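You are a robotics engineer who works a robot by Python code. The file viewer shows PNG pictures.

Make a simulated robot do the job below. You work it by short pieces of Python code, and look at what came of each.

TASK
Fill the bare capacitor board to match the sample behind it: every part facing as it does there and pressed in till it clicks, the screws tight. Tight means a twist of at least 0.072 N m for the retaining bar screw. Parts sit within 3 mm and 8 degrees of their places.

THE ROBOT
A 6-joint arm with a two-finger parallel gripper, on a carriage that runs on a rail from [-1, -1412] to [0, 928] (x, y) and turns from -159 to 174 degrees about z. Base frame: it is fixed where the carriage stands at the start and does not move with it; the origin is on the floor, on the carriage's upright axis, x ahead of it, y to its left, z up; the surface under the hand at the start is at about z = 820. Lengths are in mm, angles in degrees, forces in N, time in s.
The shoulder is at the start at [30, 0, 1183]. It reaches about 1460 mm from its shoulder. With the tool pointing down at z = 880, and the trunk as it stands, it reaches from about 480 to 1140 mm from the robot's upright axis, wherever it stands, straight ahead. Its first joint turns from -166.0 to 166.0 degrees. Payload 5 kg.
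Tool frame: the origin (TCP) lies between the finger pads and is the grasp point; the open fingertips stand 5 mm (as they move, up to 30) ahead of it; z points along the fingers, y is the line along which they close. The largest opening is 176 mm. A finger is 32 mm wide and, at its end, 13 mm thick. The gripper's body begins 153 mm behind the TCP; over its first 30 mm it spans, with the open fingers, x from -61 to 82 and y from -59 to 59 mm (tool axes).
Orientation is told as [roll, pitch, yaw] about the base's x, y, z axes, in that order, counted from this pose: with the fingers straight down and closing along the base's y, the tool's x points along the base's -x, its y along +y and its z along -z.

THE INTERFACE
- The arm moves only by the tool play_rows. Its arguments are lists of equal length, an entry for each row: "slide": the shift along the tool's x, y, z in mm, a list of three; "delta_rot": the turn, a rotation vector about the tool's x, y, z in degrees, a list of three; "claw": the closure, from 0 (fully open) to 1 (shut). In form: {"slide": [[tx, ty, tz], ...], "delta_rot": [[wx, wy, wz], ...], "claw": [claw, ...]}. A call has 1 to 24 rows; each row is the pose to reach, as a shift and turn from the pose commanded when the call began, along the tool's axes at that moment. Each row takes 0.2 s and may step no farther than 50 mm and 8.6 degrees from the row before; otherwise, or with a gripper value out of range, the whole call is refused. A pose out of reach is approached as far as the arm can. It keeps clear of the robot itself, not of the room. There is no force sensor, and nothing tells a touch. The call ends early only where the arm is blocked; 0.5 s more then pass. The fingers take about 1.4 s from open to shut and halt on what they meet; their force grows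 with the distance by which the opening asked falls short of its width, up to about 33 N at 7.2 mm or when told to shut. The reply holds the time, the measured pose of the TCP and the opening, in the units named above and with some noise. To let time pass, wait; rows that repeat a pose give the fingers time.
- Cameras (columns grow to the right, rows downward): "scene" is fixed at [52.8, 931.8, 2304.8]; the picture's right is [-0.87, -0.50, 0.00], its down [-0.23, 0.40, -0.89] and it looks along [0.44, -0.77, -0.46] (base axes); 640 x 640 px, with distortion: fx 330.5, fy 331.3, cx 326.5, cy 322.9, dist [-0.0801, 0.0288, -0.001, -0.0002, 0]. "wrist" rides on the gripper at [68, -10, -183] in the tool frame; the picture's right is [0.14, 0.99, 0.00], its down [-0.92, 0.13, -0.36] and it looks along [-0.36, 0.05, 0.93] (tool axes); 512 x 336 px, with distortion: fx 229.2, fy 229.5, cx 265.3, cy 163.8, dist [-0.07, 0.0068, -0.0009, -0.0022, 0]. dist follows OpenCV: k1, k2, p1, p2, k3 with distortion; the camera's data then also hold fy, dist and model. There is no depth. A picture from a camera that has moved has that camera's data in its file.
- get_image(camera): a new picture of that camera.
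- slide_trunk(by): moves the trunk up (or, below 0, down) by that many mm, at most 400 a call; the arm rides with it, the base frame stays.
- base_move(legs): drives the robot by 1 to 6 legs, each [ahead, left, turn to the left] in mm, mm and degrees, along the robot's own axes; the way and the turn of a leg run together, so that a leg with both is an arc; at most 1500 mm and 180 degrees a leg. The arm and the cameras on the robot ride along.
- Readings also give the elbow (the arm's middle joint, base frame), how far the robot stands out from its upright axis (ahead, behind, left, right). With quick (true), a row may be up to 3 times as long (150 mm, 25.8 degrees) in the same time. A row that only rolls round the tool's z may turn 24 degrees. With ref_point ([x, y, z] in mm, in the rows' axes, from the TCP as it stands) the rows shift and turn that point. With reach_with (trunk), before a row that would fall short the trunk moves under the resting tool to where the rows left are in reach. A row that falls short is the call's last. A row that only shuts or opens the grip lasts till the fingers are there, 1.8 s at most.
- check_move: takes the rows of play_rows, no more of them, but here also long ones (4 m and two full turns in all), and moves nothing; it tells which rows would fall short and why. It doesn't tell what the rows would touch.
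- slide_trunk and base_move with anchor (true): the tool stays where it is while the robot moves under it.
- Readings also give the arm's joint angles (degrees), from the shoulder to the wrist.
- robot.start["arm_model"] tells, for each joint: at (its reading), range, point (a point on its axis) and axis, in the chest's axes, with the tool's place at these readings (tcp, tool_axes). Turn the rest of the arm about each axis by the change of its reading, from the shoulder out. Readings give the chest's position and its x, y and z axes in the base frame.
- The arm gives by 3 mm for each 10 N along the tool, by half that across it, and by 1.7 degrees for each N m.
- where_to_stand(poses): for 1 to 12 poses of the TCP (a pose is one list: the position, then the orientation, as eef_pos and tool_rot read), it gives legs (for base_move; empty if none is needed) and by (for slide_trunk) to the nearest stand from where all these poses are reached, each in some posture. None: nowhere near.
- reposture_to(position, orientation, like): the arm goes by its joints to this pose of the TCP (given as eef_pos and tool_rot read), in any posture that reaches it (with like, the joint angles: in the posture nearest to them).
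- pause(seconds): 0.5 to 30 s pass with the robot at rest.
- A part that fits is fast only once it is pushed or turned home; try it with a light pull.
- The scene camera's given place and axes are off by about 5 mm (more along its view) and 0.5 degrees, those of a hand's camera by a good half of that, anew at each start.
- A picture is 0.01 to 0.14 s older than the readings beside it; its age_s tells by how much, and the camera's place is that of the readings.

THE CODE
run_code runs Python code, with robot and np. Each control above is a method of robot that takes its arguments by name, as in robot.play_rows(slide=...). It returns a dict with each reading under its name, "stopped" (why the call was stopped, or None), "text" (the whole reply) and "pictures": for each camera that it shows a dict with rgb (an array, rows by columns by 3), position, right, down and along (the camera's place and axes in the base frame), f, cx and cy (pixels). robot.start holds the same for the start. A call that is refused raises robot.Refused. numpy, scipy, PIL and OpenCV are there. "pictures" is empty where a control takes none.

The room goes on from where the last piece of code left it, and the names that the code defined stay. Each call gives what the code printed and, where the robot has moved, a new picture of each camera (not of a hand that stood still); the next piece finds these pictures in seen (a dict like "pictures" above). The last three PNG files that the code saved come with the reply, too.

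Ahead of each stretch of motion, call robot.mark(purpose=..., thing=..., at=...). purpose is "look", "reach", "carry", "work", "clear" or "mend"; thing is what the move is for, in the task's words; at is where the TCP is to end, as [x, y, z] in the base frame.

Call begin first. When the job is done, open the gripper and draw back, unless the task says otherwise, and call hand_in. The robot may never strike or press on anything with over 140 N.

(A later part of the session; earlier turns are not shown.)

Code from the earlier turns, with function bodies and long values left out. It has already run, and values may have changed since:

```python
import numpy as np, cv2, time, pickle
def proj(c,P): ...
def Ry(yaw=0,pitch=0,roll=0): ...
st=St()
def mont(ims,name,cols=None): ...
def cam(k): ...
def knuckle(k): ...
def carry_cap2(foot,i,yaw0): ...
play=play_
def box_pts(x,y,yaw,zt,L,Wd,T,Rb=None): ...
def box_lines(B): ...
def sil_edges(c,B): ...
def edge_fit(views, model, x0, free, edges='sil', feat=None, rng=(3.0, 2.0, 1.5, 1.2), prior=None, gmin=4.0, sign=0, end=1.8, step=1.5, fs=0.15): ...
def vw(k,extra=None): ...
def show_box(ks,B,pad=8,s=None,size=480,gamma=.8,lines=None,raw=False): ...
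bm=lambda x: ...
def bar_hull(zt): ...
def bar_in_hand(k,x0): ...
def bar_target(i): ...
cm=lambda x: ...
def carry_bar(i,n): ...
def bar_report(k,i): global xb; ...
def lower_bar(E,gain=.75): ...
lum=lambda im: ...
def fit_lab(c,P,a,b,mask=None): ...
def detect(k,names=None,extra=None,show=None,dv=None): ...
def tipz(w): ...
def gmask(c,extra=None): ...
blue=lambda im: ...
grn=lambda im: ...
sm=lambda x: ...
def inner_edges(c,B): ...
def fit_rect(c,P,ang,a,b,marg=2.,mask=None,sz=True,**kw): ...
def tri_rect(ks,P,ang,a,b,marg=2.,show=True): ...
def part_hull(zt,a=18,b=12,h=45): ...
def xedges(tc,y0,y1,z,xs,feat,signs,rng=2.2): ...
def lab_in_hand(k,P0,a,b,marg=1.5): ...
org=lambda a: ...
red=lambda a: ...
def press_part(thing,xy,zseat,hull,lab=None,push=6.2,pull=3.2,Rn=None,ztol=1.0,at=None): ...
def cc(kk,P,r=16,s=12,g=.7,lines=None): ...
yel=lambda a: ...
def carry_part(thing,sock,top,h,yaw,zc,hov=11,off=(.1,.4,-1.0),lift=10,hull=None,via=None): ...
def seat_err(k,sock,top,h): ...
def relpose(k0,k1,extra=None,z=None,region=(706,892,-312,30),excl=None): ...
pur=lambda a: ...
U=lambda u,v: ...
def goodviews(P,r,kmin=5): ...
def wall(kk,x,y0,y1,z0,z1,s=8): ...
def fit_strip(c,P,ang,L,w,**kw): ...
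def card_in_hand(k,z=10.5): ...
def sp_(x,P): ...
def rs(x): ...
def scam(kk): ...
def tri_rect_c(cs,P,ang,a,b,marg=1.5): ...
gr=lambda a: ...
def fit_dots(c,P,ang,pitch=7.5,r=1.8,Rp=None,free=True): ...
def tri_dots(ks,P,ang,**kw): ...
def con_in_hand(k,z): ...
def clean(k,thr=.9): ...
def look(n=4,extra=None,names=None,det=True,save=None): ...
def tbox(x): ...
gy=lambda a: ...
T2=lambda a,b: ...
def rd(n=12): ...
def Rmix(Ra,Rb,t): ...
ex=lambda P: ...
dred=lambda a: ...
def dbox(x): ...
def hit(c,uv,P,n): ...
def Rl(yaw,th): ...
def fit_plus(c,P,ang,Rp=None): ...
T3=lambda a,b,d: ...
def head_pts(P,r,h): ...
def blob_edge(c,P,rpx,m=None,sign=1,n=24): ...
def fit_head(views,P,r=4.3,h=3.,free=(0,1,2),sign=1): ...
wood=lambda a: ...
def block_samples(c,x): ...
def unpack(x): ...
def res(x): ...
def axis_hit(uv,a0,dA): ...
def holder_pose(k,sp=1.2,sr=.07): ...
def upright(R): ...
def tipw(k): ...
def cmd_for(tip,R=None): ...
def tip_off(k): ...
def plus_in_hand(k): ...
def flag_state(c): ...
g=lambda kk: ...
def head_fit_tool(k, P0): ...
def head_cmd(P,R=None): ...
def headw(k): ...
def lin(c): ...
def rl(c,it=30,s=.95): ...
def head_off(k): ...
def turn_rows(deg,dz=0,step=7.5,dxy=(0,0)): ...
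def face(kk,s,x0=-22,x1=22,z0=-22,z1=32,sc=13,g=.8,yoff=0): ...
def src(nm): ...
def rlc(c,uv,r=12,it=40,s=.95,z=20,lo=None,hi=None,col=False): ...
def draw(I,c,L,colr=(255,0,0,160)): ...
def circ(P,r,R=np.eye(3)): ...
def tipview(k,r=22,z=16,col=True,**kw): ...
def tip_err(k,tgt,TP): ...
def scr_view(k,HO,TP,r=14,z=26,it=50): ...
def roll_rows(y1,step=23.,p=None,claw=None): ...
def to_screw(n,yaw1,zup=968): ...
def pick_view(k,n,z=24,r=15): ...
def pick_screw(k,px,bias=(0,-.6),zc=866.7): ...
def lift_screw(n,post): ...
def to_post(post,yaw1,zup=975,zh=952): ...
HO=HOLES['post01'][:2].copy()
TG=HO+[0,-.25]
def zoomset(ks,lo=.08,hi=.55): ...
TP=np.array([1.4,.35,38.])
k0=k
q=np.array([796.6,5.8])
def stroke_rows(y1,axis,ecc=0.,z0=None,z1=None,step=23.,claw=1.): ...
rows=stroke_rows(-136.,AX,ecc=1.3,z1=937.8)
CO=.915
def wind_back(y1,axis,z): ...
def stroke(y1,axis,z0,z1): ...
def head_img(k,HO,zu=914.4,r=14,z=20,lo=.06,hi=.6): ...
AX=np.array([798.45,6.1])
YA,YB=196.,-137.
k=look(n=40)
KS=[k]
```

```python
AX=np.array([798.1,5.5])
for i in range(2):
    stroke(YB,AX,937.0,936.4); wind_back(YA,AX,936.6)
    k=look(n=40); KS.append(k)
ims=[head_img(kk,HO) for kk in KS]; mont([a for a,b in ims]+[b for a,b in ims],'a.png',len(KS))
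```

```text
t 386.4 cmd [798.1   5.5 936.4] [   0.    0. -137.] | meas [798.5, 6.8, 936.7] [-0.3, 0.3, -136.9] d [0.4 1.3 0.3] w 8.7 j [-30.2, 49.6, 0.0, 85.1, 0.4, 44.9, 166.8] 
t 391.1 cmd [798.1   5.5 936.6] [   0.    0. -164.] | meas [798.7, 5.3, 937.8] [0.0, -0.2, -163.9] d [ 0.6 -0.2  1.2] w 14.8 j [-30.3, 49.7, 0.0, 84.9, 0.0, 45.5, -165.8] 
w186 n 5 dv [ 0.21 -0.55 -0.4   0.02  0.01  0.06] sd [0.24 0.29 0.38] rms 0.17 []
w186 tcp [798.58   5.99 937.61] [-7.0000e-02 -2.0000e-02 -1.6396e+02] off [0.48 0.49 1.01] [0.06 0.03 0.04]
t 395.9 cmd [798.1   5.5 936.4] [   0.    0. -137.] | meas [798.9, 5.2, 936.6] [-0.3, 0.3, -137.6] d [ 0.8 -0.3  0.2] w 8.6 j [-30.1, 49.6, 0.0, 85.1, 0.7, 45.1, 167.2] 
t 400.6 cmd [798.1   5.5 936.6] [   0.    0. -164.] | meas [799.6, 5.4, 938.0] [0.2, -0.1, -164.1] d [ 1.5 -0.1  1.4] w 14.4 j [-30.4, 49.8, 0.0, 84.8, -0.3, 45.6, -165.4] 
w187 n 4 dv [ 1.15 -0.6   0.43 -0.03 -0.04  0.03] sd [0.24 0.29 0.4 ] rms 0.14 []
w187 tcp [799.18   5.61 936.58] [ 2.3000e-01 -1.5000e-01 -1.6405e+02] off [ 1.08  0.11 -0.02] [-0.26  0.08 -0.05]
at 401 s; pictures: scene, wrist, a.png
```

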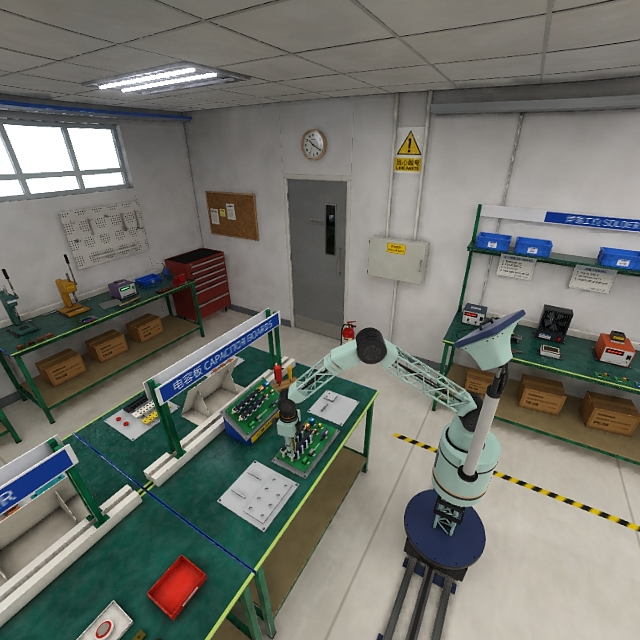

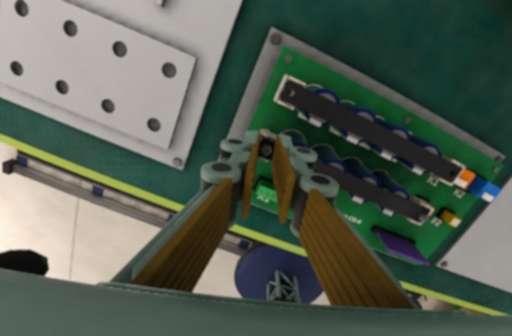

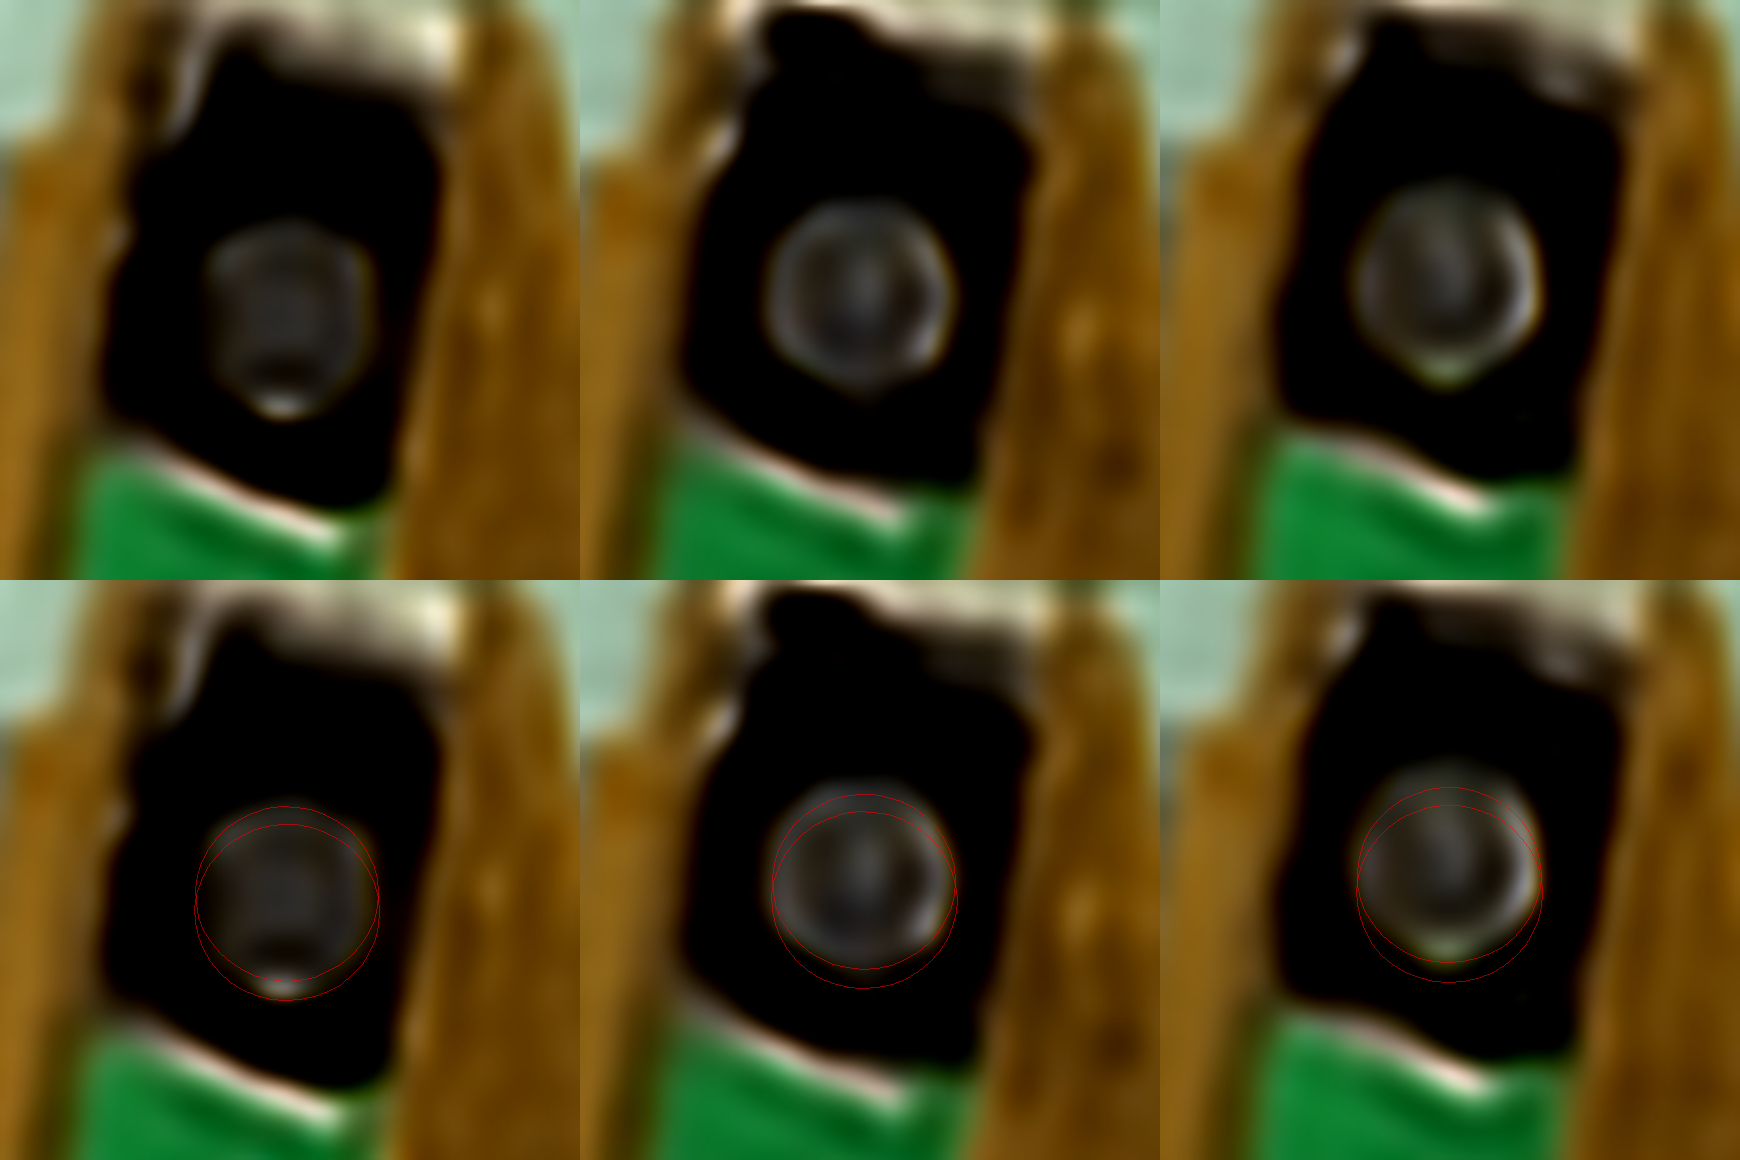

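```python
AX=np.array([797.9,5.4])
stroke(YB,AX,936.0,935.0); wind_back(YA,AX,935.4)
k=look(n=40); KS.append(k)
ims=[head_img(kk,HO,zu=908.3) for kk in KS[-3:]]; mont([a for a,b in ims]+[b for a,b in ims],'a.png',3)
```

```text
t 405.4 cmd [797.9   5.4 935. ] [   0.    0. -137.] | meas [800.1, 4.6, 938.5] [0.0, 0.4, -137.6] d [ 2.2 -0.8  3.5] w 0.0 j [-30.3, 49.5, 0.0, 85.2, 0.0, 44.9, 168.0] 
t 410.1 cmd [797.9   5.4 935.4] [   0.    0. -164.] | meas [799.0, 6.1, 936.6] [0.1, 0.1, -163.8] d [1.1 0.7 1.2] w 14.9 j [-30.3, 49.7, 0.0, 85.1, -0.2, 45.2, -165.8] 
w188 n 5 dv [ 0.35 -0.11 -0.17  0.03 -0.02 -0.04] sd [0.24 0.29 0.38] rms 0.19 [('t01', [-0.1, -0.5])]
w188 tcp [798.86   4.24 936.44] [ 4.0000e-02  4.0000e-02 -1.6389e+02] off [ 0.96 -1.16  1.04] [-0.02 -0.05  0.11]
at 410 s; pictures: scene, wrist, a.png
```

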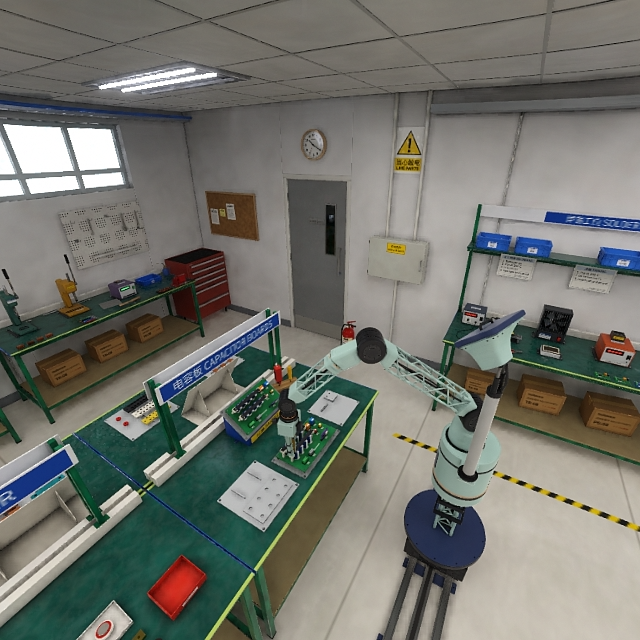

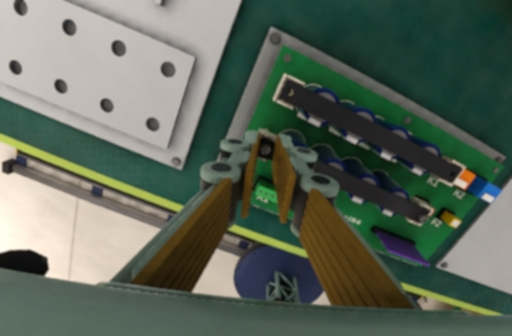

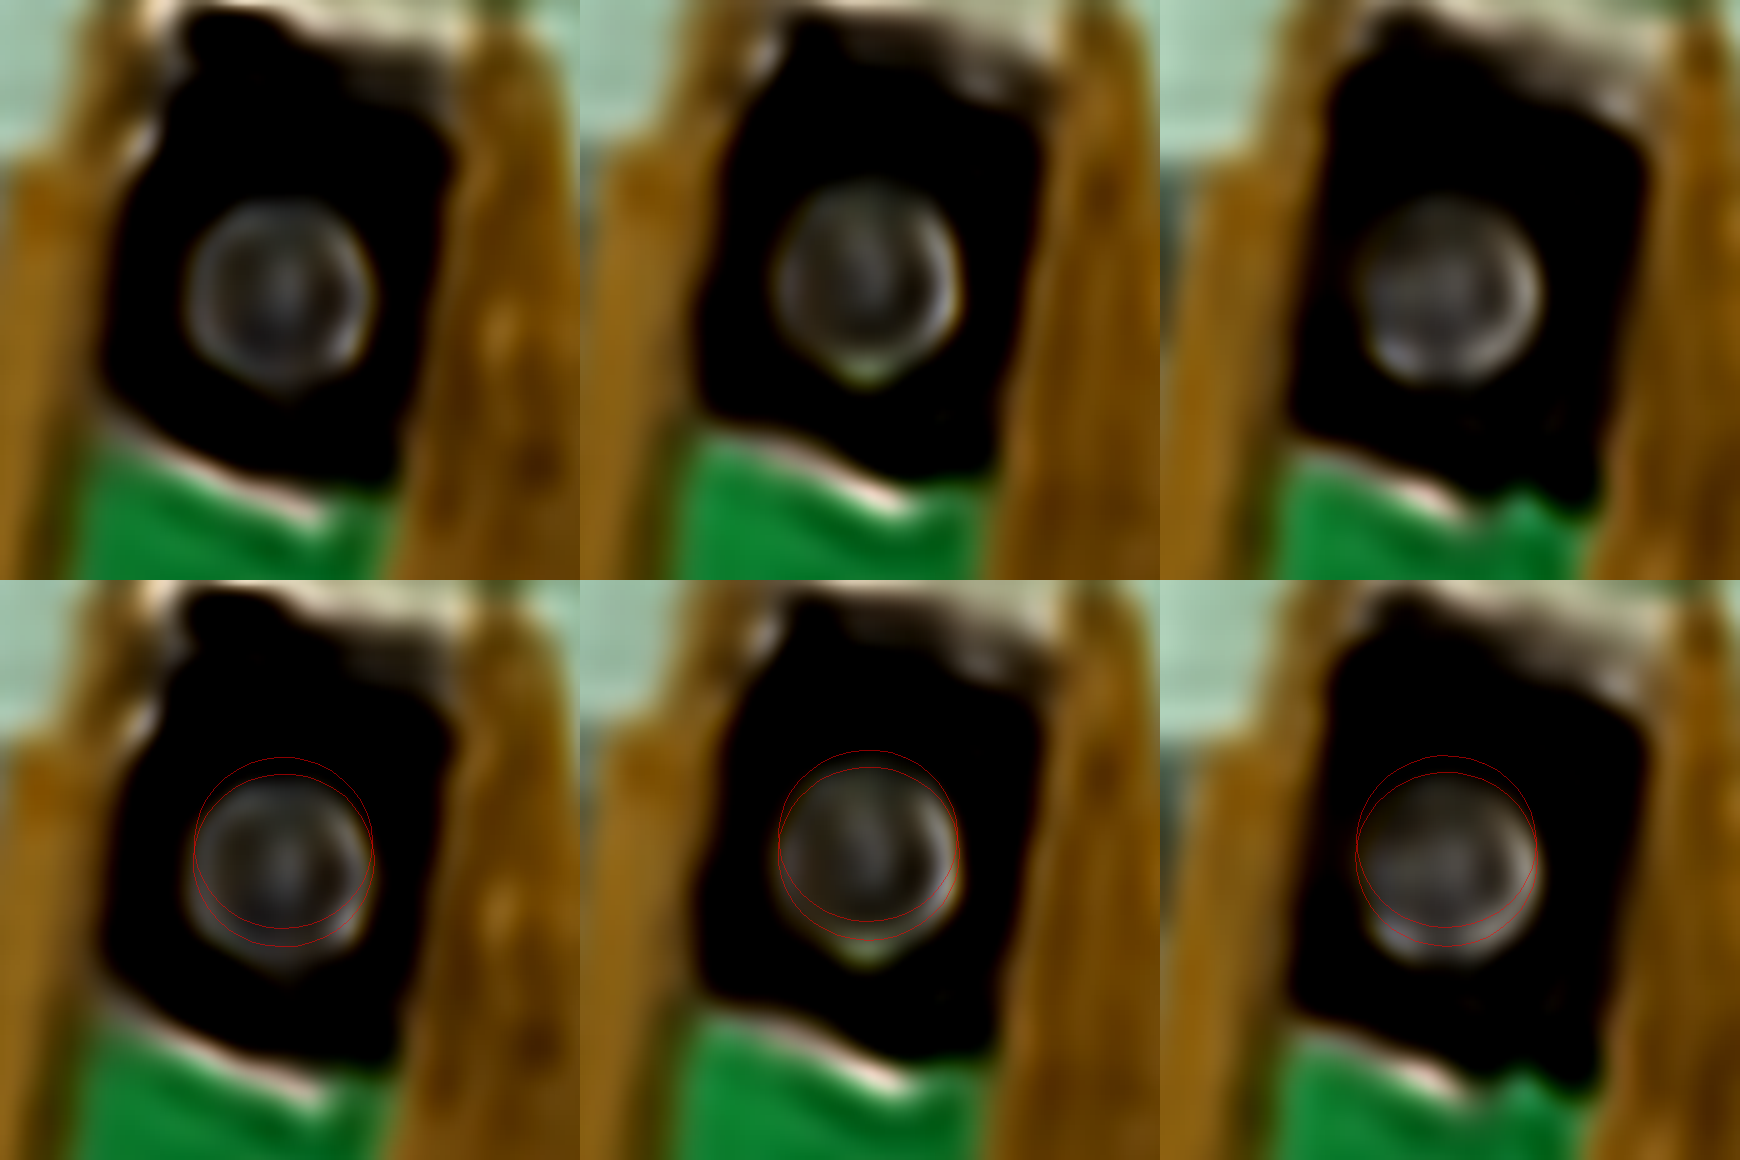

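```python
k0=k; q=np.array([797.9,5.9])
play([(np.r_[q,933.8],st.R.copy(),CO),(np.r_[q,932.2],st.R.copy(),CO),(np.r_[q,932.2],st.R.copy(),CO),(np.r_[q,932.2],st.R.copy(),1.)])
k=look(n=40); relpose(k0,k); mont(head_img(k,HO,zu=908.3),'a.png')
```

```text
t 411.3 cmd [797.9   5.9 932.2] [   0.    0. -164.] | meas [798.8, 6.2, 934.9] [0.1, 0.3, -164.2] d [0.9 0.3 2.7] w 9.0 j [-30.3, 49.8, 0.0, 85.2, -0.1, 44.7, -165.5] 
w189 n 4 dv [ 0.84 -0.28 -0.17  0.02 -0.02 -0.01] sd [0.24 0.3  0.4 ] rms 0.13 []
w189 tcp [798.89   5.72 933.76] [-5.000e-02  2.600e-01 -1.642e+02] off [ 0.99 -0.18  1.56] [ 0.12 -0.23 -0.2 ]
w188 -> w189 n 12203 motion [ 0.39  1.47 -2.31  0.21 -0.02 -0.32]
at 411 s; pictures: scene, wrist, a.png
```

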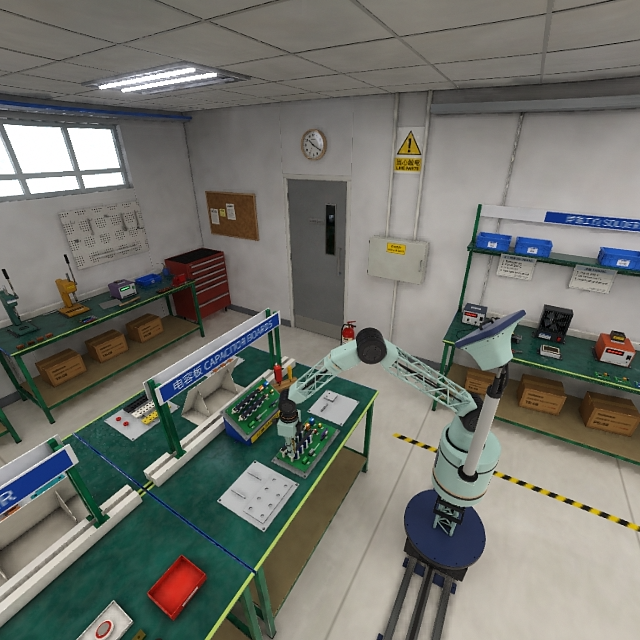

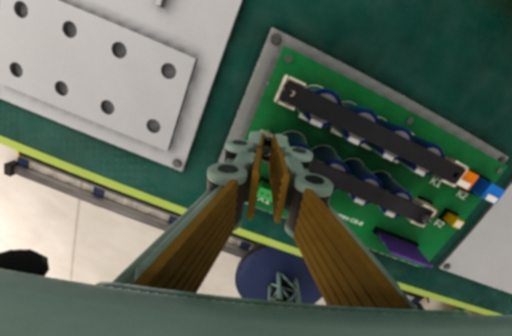

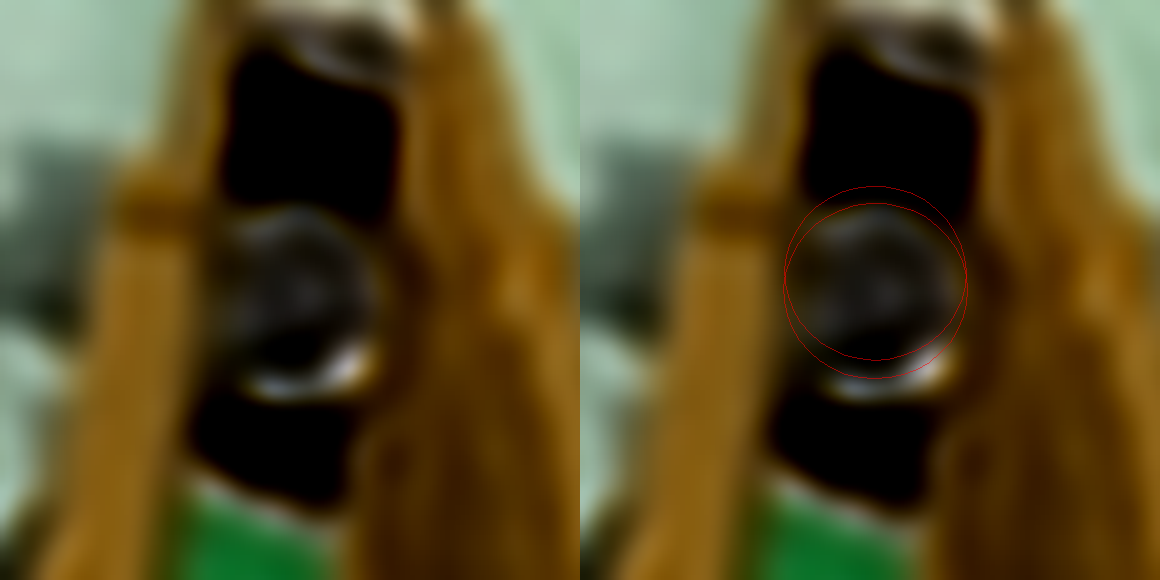

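```python
AX=np.array([797.9,5.6])
for y1 in (30.,YB):
    play(stroke_rows(y1,AX,z0=932.6,z1=932.6,step=23.9),quick=True); st.yaw=y1
    k=look(n=30); KS.append(k)
ims=[head_img(kk,HO,zu=908.3) for kk in KS[-2:]]; mont([a for a,b in ims]+[b for a,b in ims],'a.png',2)
```

```text
t 413.6 cmd [797.9   5.6 932.6] [ 0.  0. 30.] | meas [798.5, 4.6, 933.6] [0.0, 0.0, 29.6] d [ 0.6 -1.   1. ] w 8.3 j [-30.3, 49.9, 0.0, 85.0, 0.0, 45.1, 0.7] 
w190 n 3 dv [ 0.21  0.59 -0.02  0.01 -0.   -0.  ] sd [0.18 0.18 0.49] rms 0.03 []
w190 tcp [798.01   5.31 933.4 ] [-1.000e-02 -2.000e-02  2.948e+01] off [ 0.11 -0.29  0.8 ] [ 0.   -0.02 -0.52]
t 415.9 cmd [797.9   5.6 932.6] [   0.    0. -137.] | meas [798.8, 5.5, 934.1] [-0.3, 0.1, -137.6] d [ 0.9 -0.1  1.5] w 8.3 j [-30.3, 49.9, 0.0, 85.0, 0.3, 45.1, 167.5] 
w191 n 3 dv [ 0.17  0.22  0.22 -0.01 -0.01  0.01] sd [0.27 0.31 0.45] rms 0.06 []
w191 tcp [799.21   5.39 933.52] [-3.0000e-01  4.0000e-02 -1.3753e+02] off [ 1.31 -0.21  0.92] [ 0.25  0.17 -0.53]
at 416 s; pictures: scene, wrist, a.png
```

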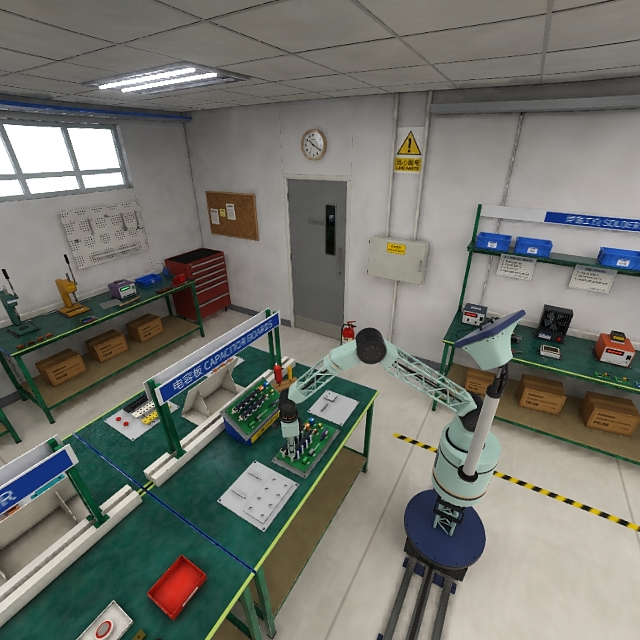

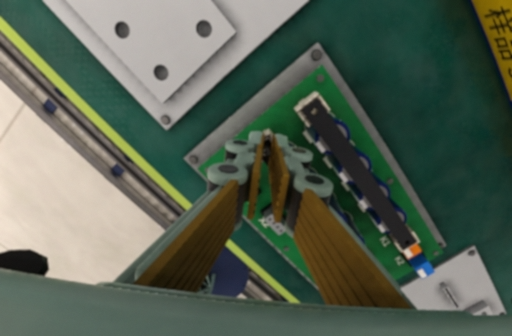

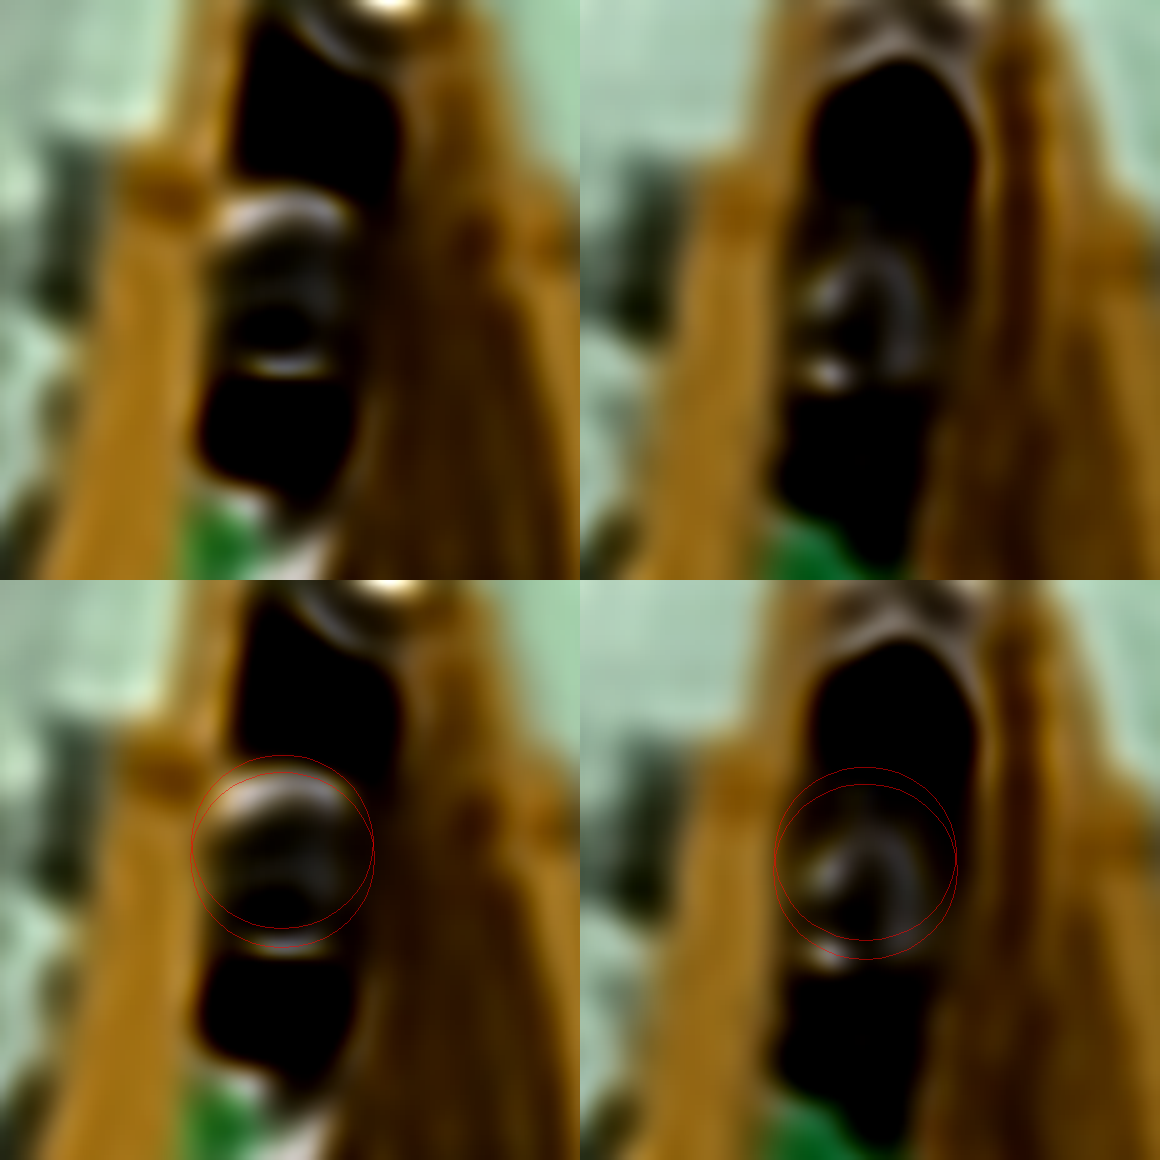

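```python
def wind_back(y1,axis,z,zend=None):
    zend=z if zend is None else zend
    rows=[(st.p.copy(),st.R.copy(),CO)]
    n=int(np.ceil(abs(y1-st.yaw)/23.9)); p0=st.p.copy(); p1=np.r_[axis,z]
    for i in range(1,n+1):
        p=p0+(p1-p0)*min(1,i/2); p[2]+=(zend-z)*np.clip((i-(n-3))/3,0,1)
        rows.append((p,Ry(st.yaw+(y1-st.yaw)*i/n),CO))
    r=play(rows,quick=True); st.yaw=y1; return r
wind_back(YA,AX,935.0,932.4)
k=look(n=40); KS.append(k); ims=[head_img(k,HO,zu=908.3)]
r=play([(st.p.copy(),st.R.copy(),1.)]+stroke_rows(85.,AX,z0=932.5,z1=932.5,step=23.9),quick=True); st.yaw=85.
k=look(n=30); KS.append(k); ims.append(head_img(k,HO,zu=908.3))
mont([a for a,b in ims]+[b for a,b in ims],'a.png',2)
```

```text
t 421.1 cmd [797.9   5.6 932.4] [   0.    0. -164.] | meas [799.3, 5.2, 935.0] [0.1, 0.0, -163.8] d [ 1.4 -0.4  2.6] w 15.2 j [-30.4, 49.8, 0.0, 85.0, -0.2, 45.2, -165.8] 
w192 n 5 dv [ 0.17  0.45 -0.25  0.04 -0.01 -0.03] sd [0.24 0.28 0.38] rms 0.13 []
w192 tcp [798.74   4.63 934.74] [-3.0000e-02  3.0000e-02 -1.6385e+02] off [ 0.84 -0.97  2.34] [ 0.04 -0.02  0.15]
t 423.5 cmd [797.9   5.6 932.5] [ 0.  0. 85.] | meas [798.8, 5.0, 934.2] [-0.1, 0.0, 84.8] d [ 0.9 -0.6  1.7] w 8.8 j [-30.3, 49.8, 0.0, 85.1, 0.1, 44.9, -54.5] 
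w193 n 2 dv [-1.06  0.3   0.26  0.    0.03 -0.01] sd [0.27 0.25 0.56] rms 0.16 []
w193 tcp [798.43   5.51 933.76] [-0.19 -0.11 84.67] off [ 0.53 -0.09  1.26] [ 0.09 -0.2  -0.33]
at 423 s; pictures: scene, wrist, a.png
```

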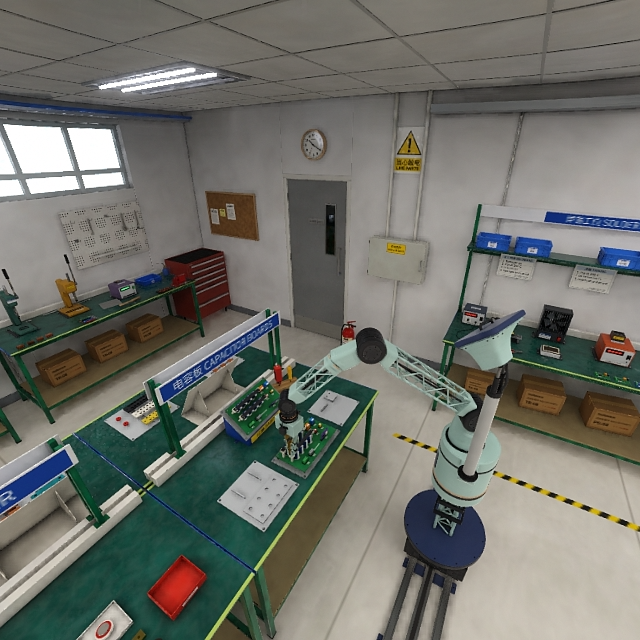

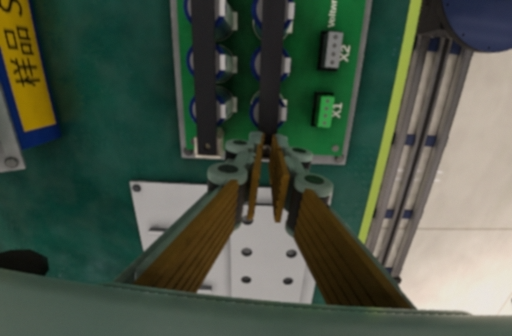

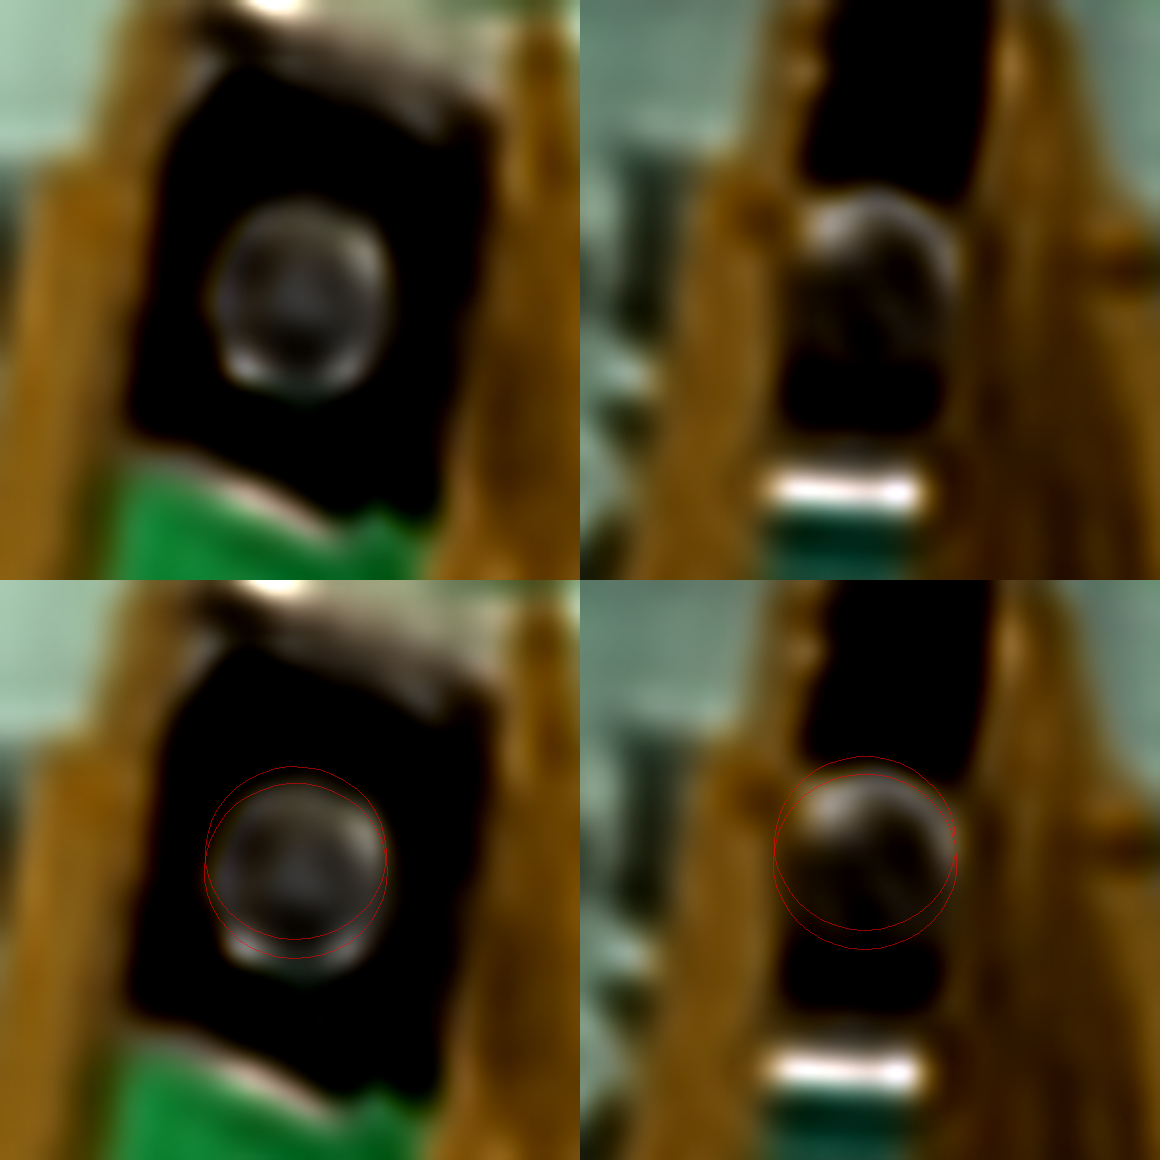

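```python
r=play(stroke_rows(YB,AX,z0=932.5,z1=932.5,step=23.9),quick=True); st.yaw=YB
k=look(n=30); KS.append(k); ims=[head_img(k,HO,zu=908.3)]
mont([a for a,b in ims]+[b for a,b in ims],'a.png',2)
```

```text
t 426.4 cmd [797.9   5.6 932.5] [   0.    0. -137.] | meas [798.8, 5.1, 934.1] [0.0, -0.1, -137.3] d [ 0.9 -0.5  1.6] w 8.6 j [-30.4, 50.0, 0.0, 84.7, -0.1, 45.5, 167.7] 
w194 n 3 dv [ 0.27 -1.15  0.58 -0.05 -0.02 -0.03] sd [0.28 0.32 0.45] rms 0.14 []
w194 tcp [798.77   5.7  933.49] [-5.0000e-02 -2.9000e-01 -1.3739e+02] off [0.87 0.1  0.99] [-0.16  0.25 -0.39]
at 426 s; pictures: scene, wrist, a.png
```

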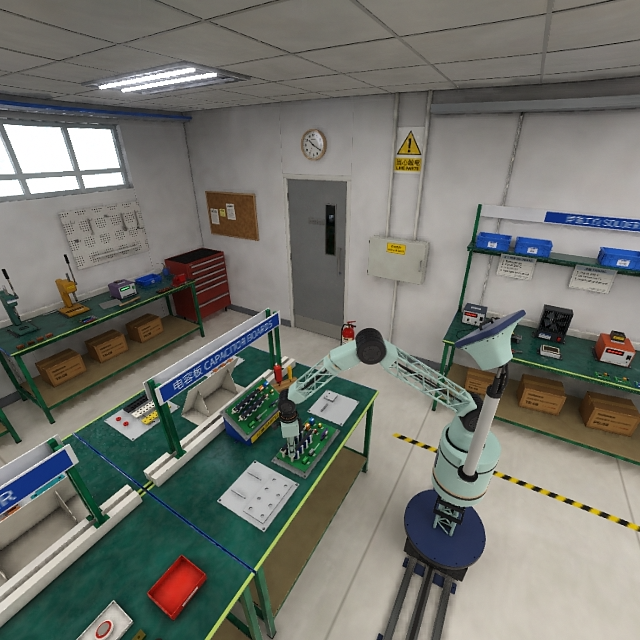

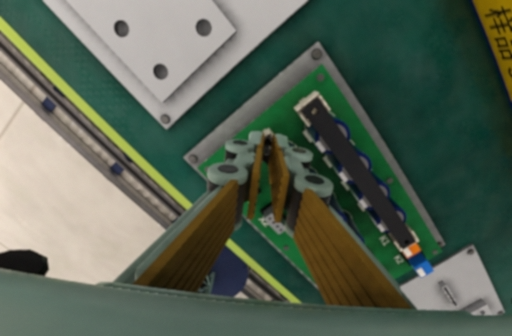

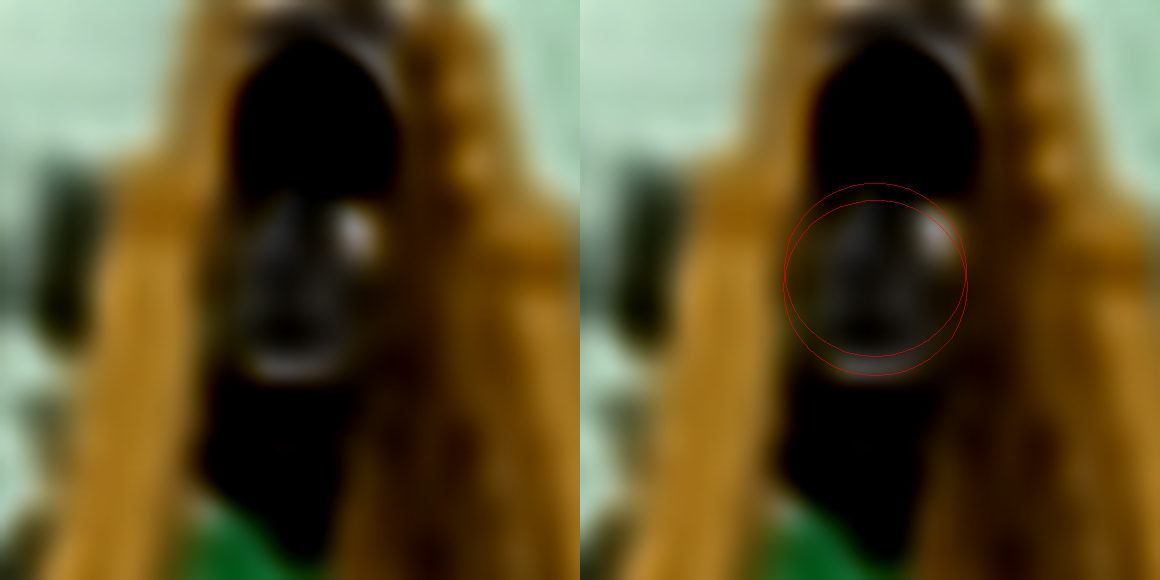

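```python
wind_back(YA,AX,935.0,932.4)
k=look(n=40); KS.append(k); ims=[head_img(k,HO,zu=908.3)]
r=play([(st.p.copy(),st.R.copy(),1.)]+stroke_rows(30.,AX,z0=932.5,z1=932.5,step=23.9),quick=True); st.yaw=30.
k=look(n=30); KS.append(k); ims.append(head_img(k,HO,zu=908.3))
r=play(stroke_rows(YB,AX,z0=932.5,z1=932.5,step=23.9),quick=True); st.yaw=YB
k=look(n=30); KS.append(k); ims.append(head_img(k,HO,zu=908.3))
mont([a for a,b in ims]+[b for a,b in ims],'a.png',3)
```

```text
t 431.1 cmd [797.9   5.6 932.4] [   0.    0. -164.] | meas [798.2, 5.3, 935.0] [0.1, -0.1, -163.8] d [ 0.3 -0.3  2.6] w 14.6 j [-30.4, 49.8, 0.0, 85.1, -0.2, 45.1, -165.7] 
w195 n 5 dv [-0.09 -0.34  0.16  0.   -0.01 -0.06] sd [0.24 0.29 0.38] rms 0.16 []
w195 tcp [798.21   4.69 934.5 ] [ 6.0000e-02 -1.0000e-02 -1.6392e+02] off [ 0.31 -0.91  2.1 ] [-0.06 -0.01  0.08]
t 434.1 cmd [797.9   5.6 932.5] [ 0.  0. 30.] | meas [799.4, 5.4, 934.8] [-0.1, 0.1, 30.1] d [ 1.5 -0.2  2.3] w 8.5 j [-30.4, 50.0, 0.0, 84.9, -0.1, 45.4, 0.3] 
w196 n 3 dv [ 0.65 -0.05 -0.49  0.01 -0.02  0.02] sd [0.18 0.19 0.5 ] rms 0.14 []
w196 tcp [798.37   5.59 933.92] [-0.08  0.22 30.01] off [ 0.47 -0.01  1.42] [-0.18  0.15  0.01]
t 436.3 cmd [797.9   5.6 932.5] [   0.    0. -137.] | meas [799.5, 5.4, 934.9] [0.0, 0.8, -137.2] d [ 1.6 -0.2  2.4] w 8.5 j [-30.3, 49.6, 0.0, 85.7, 0.1, 43.9, 167.4] 
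w197 n 3 dv [-0.2  -1.12  0.34 -0.04 -0.   -0.02] sd [0.28 0.33 0.46] rms 0.14 []
w197 tcp [798.52   5.59 934.23] [ 1.0000e-02  7.6000e-01 -1.3735e+02] off [ 0.62 -0.01  1.73] [ 0.51 -0.57 -0.35]
at 436 s; pictures: scene, wrist, a.png
```

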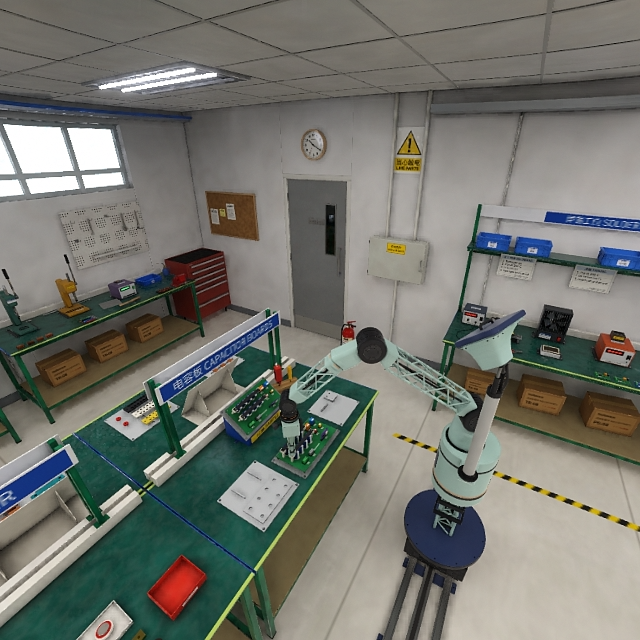

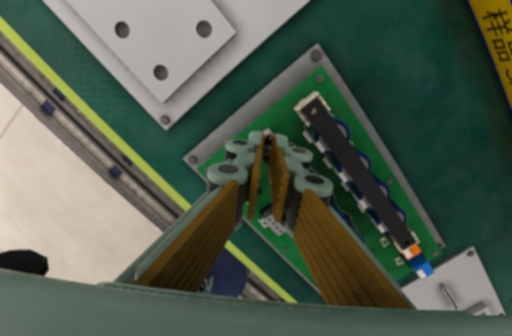

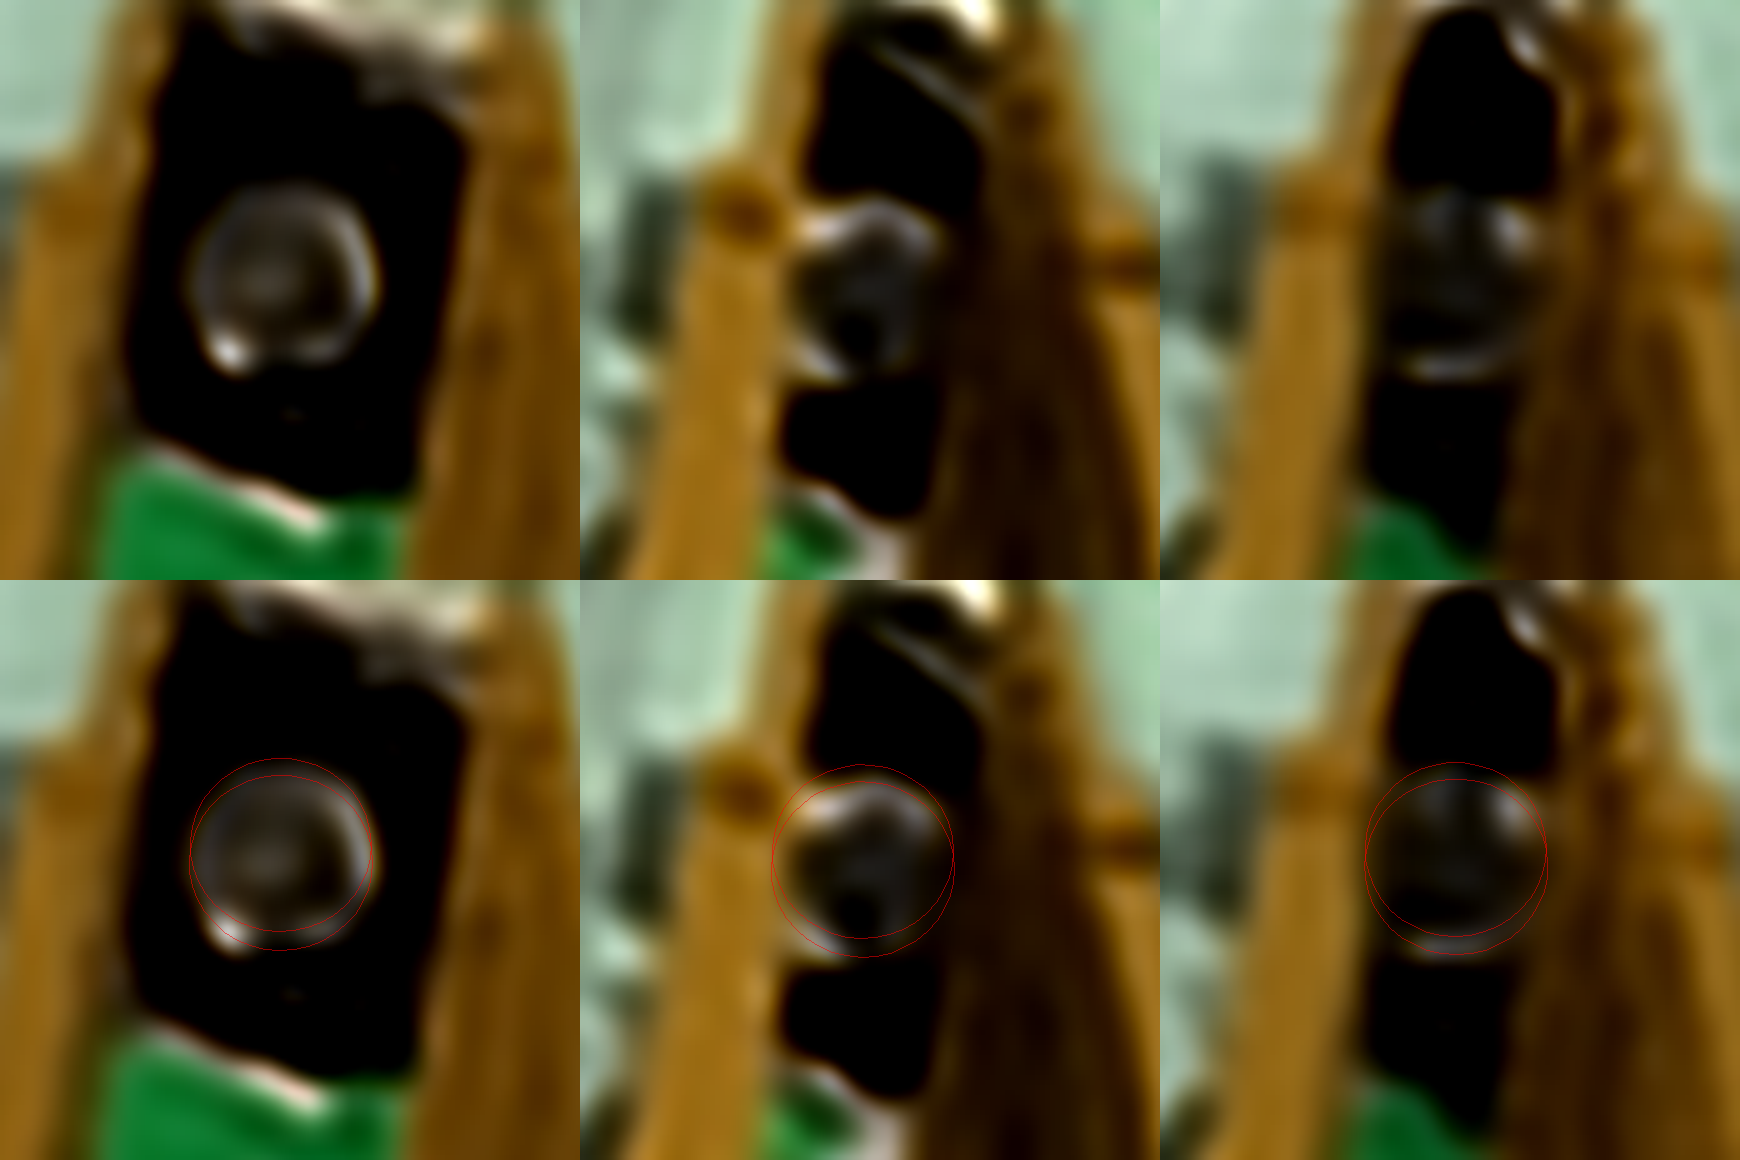

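```python
def slow_rows(y1,z,claw,steps):
    ys=st.yaw+np.cumsum(steps)/np.sum(steps)*(y1-st.yaw); return [(np.r_[AX,z],Ry(y),claw) for y in ys]
rows=[(st.p.copy(),st.R.copy(),CO)]; n=14
for i in range(1,n+1): rows.append((np.r_[AX,935. if i<n-1 else 934.],Ry(YB+(198.5-YB)*i/n),CO))
rows+=[(np.r_[AX,z],Ry(y),CO) for y,z in[(198.5,933.),(197.6,932.6),(196.8,932.5),(196.,932.5)]]
play(rows,quick=True); st.yaw=196.
k=look(n=40); KS.append(k); KA=k
ims=[head_img(kk,HO,zu=908.3) for kk in ['w192','w195',k]]
mont([a for a,b in ims]+[b for a,b in ims],'a.png',3)
```

```text
t 441.5 cmd [797.9   5.6 932.5] [   0.    0. -164.] | meas [799.0, 4.2, 935.7] [0.2, 0.0, -163.6] d [ 1.1 -1.4  3.2] w 14.9 j [-30.4, 49.9, 0.0, 84.9, -0.3, 45.3, -165.8] 
w198 n 5 dv [ 0.94  0.23  0.13  0.   -0.01  0.06] sd [0.24 0.28 0.38] rms 0.12 []
w198 tcp [799.31   4.98 934.17] [ 1.7000e-01  8.0000e-02 -1.6368e+02] off [ 1.41 -0.62  1.67] [-0.14 -0.13  0.32]
at 442 s; pictures: scene, wrist, a.png
```

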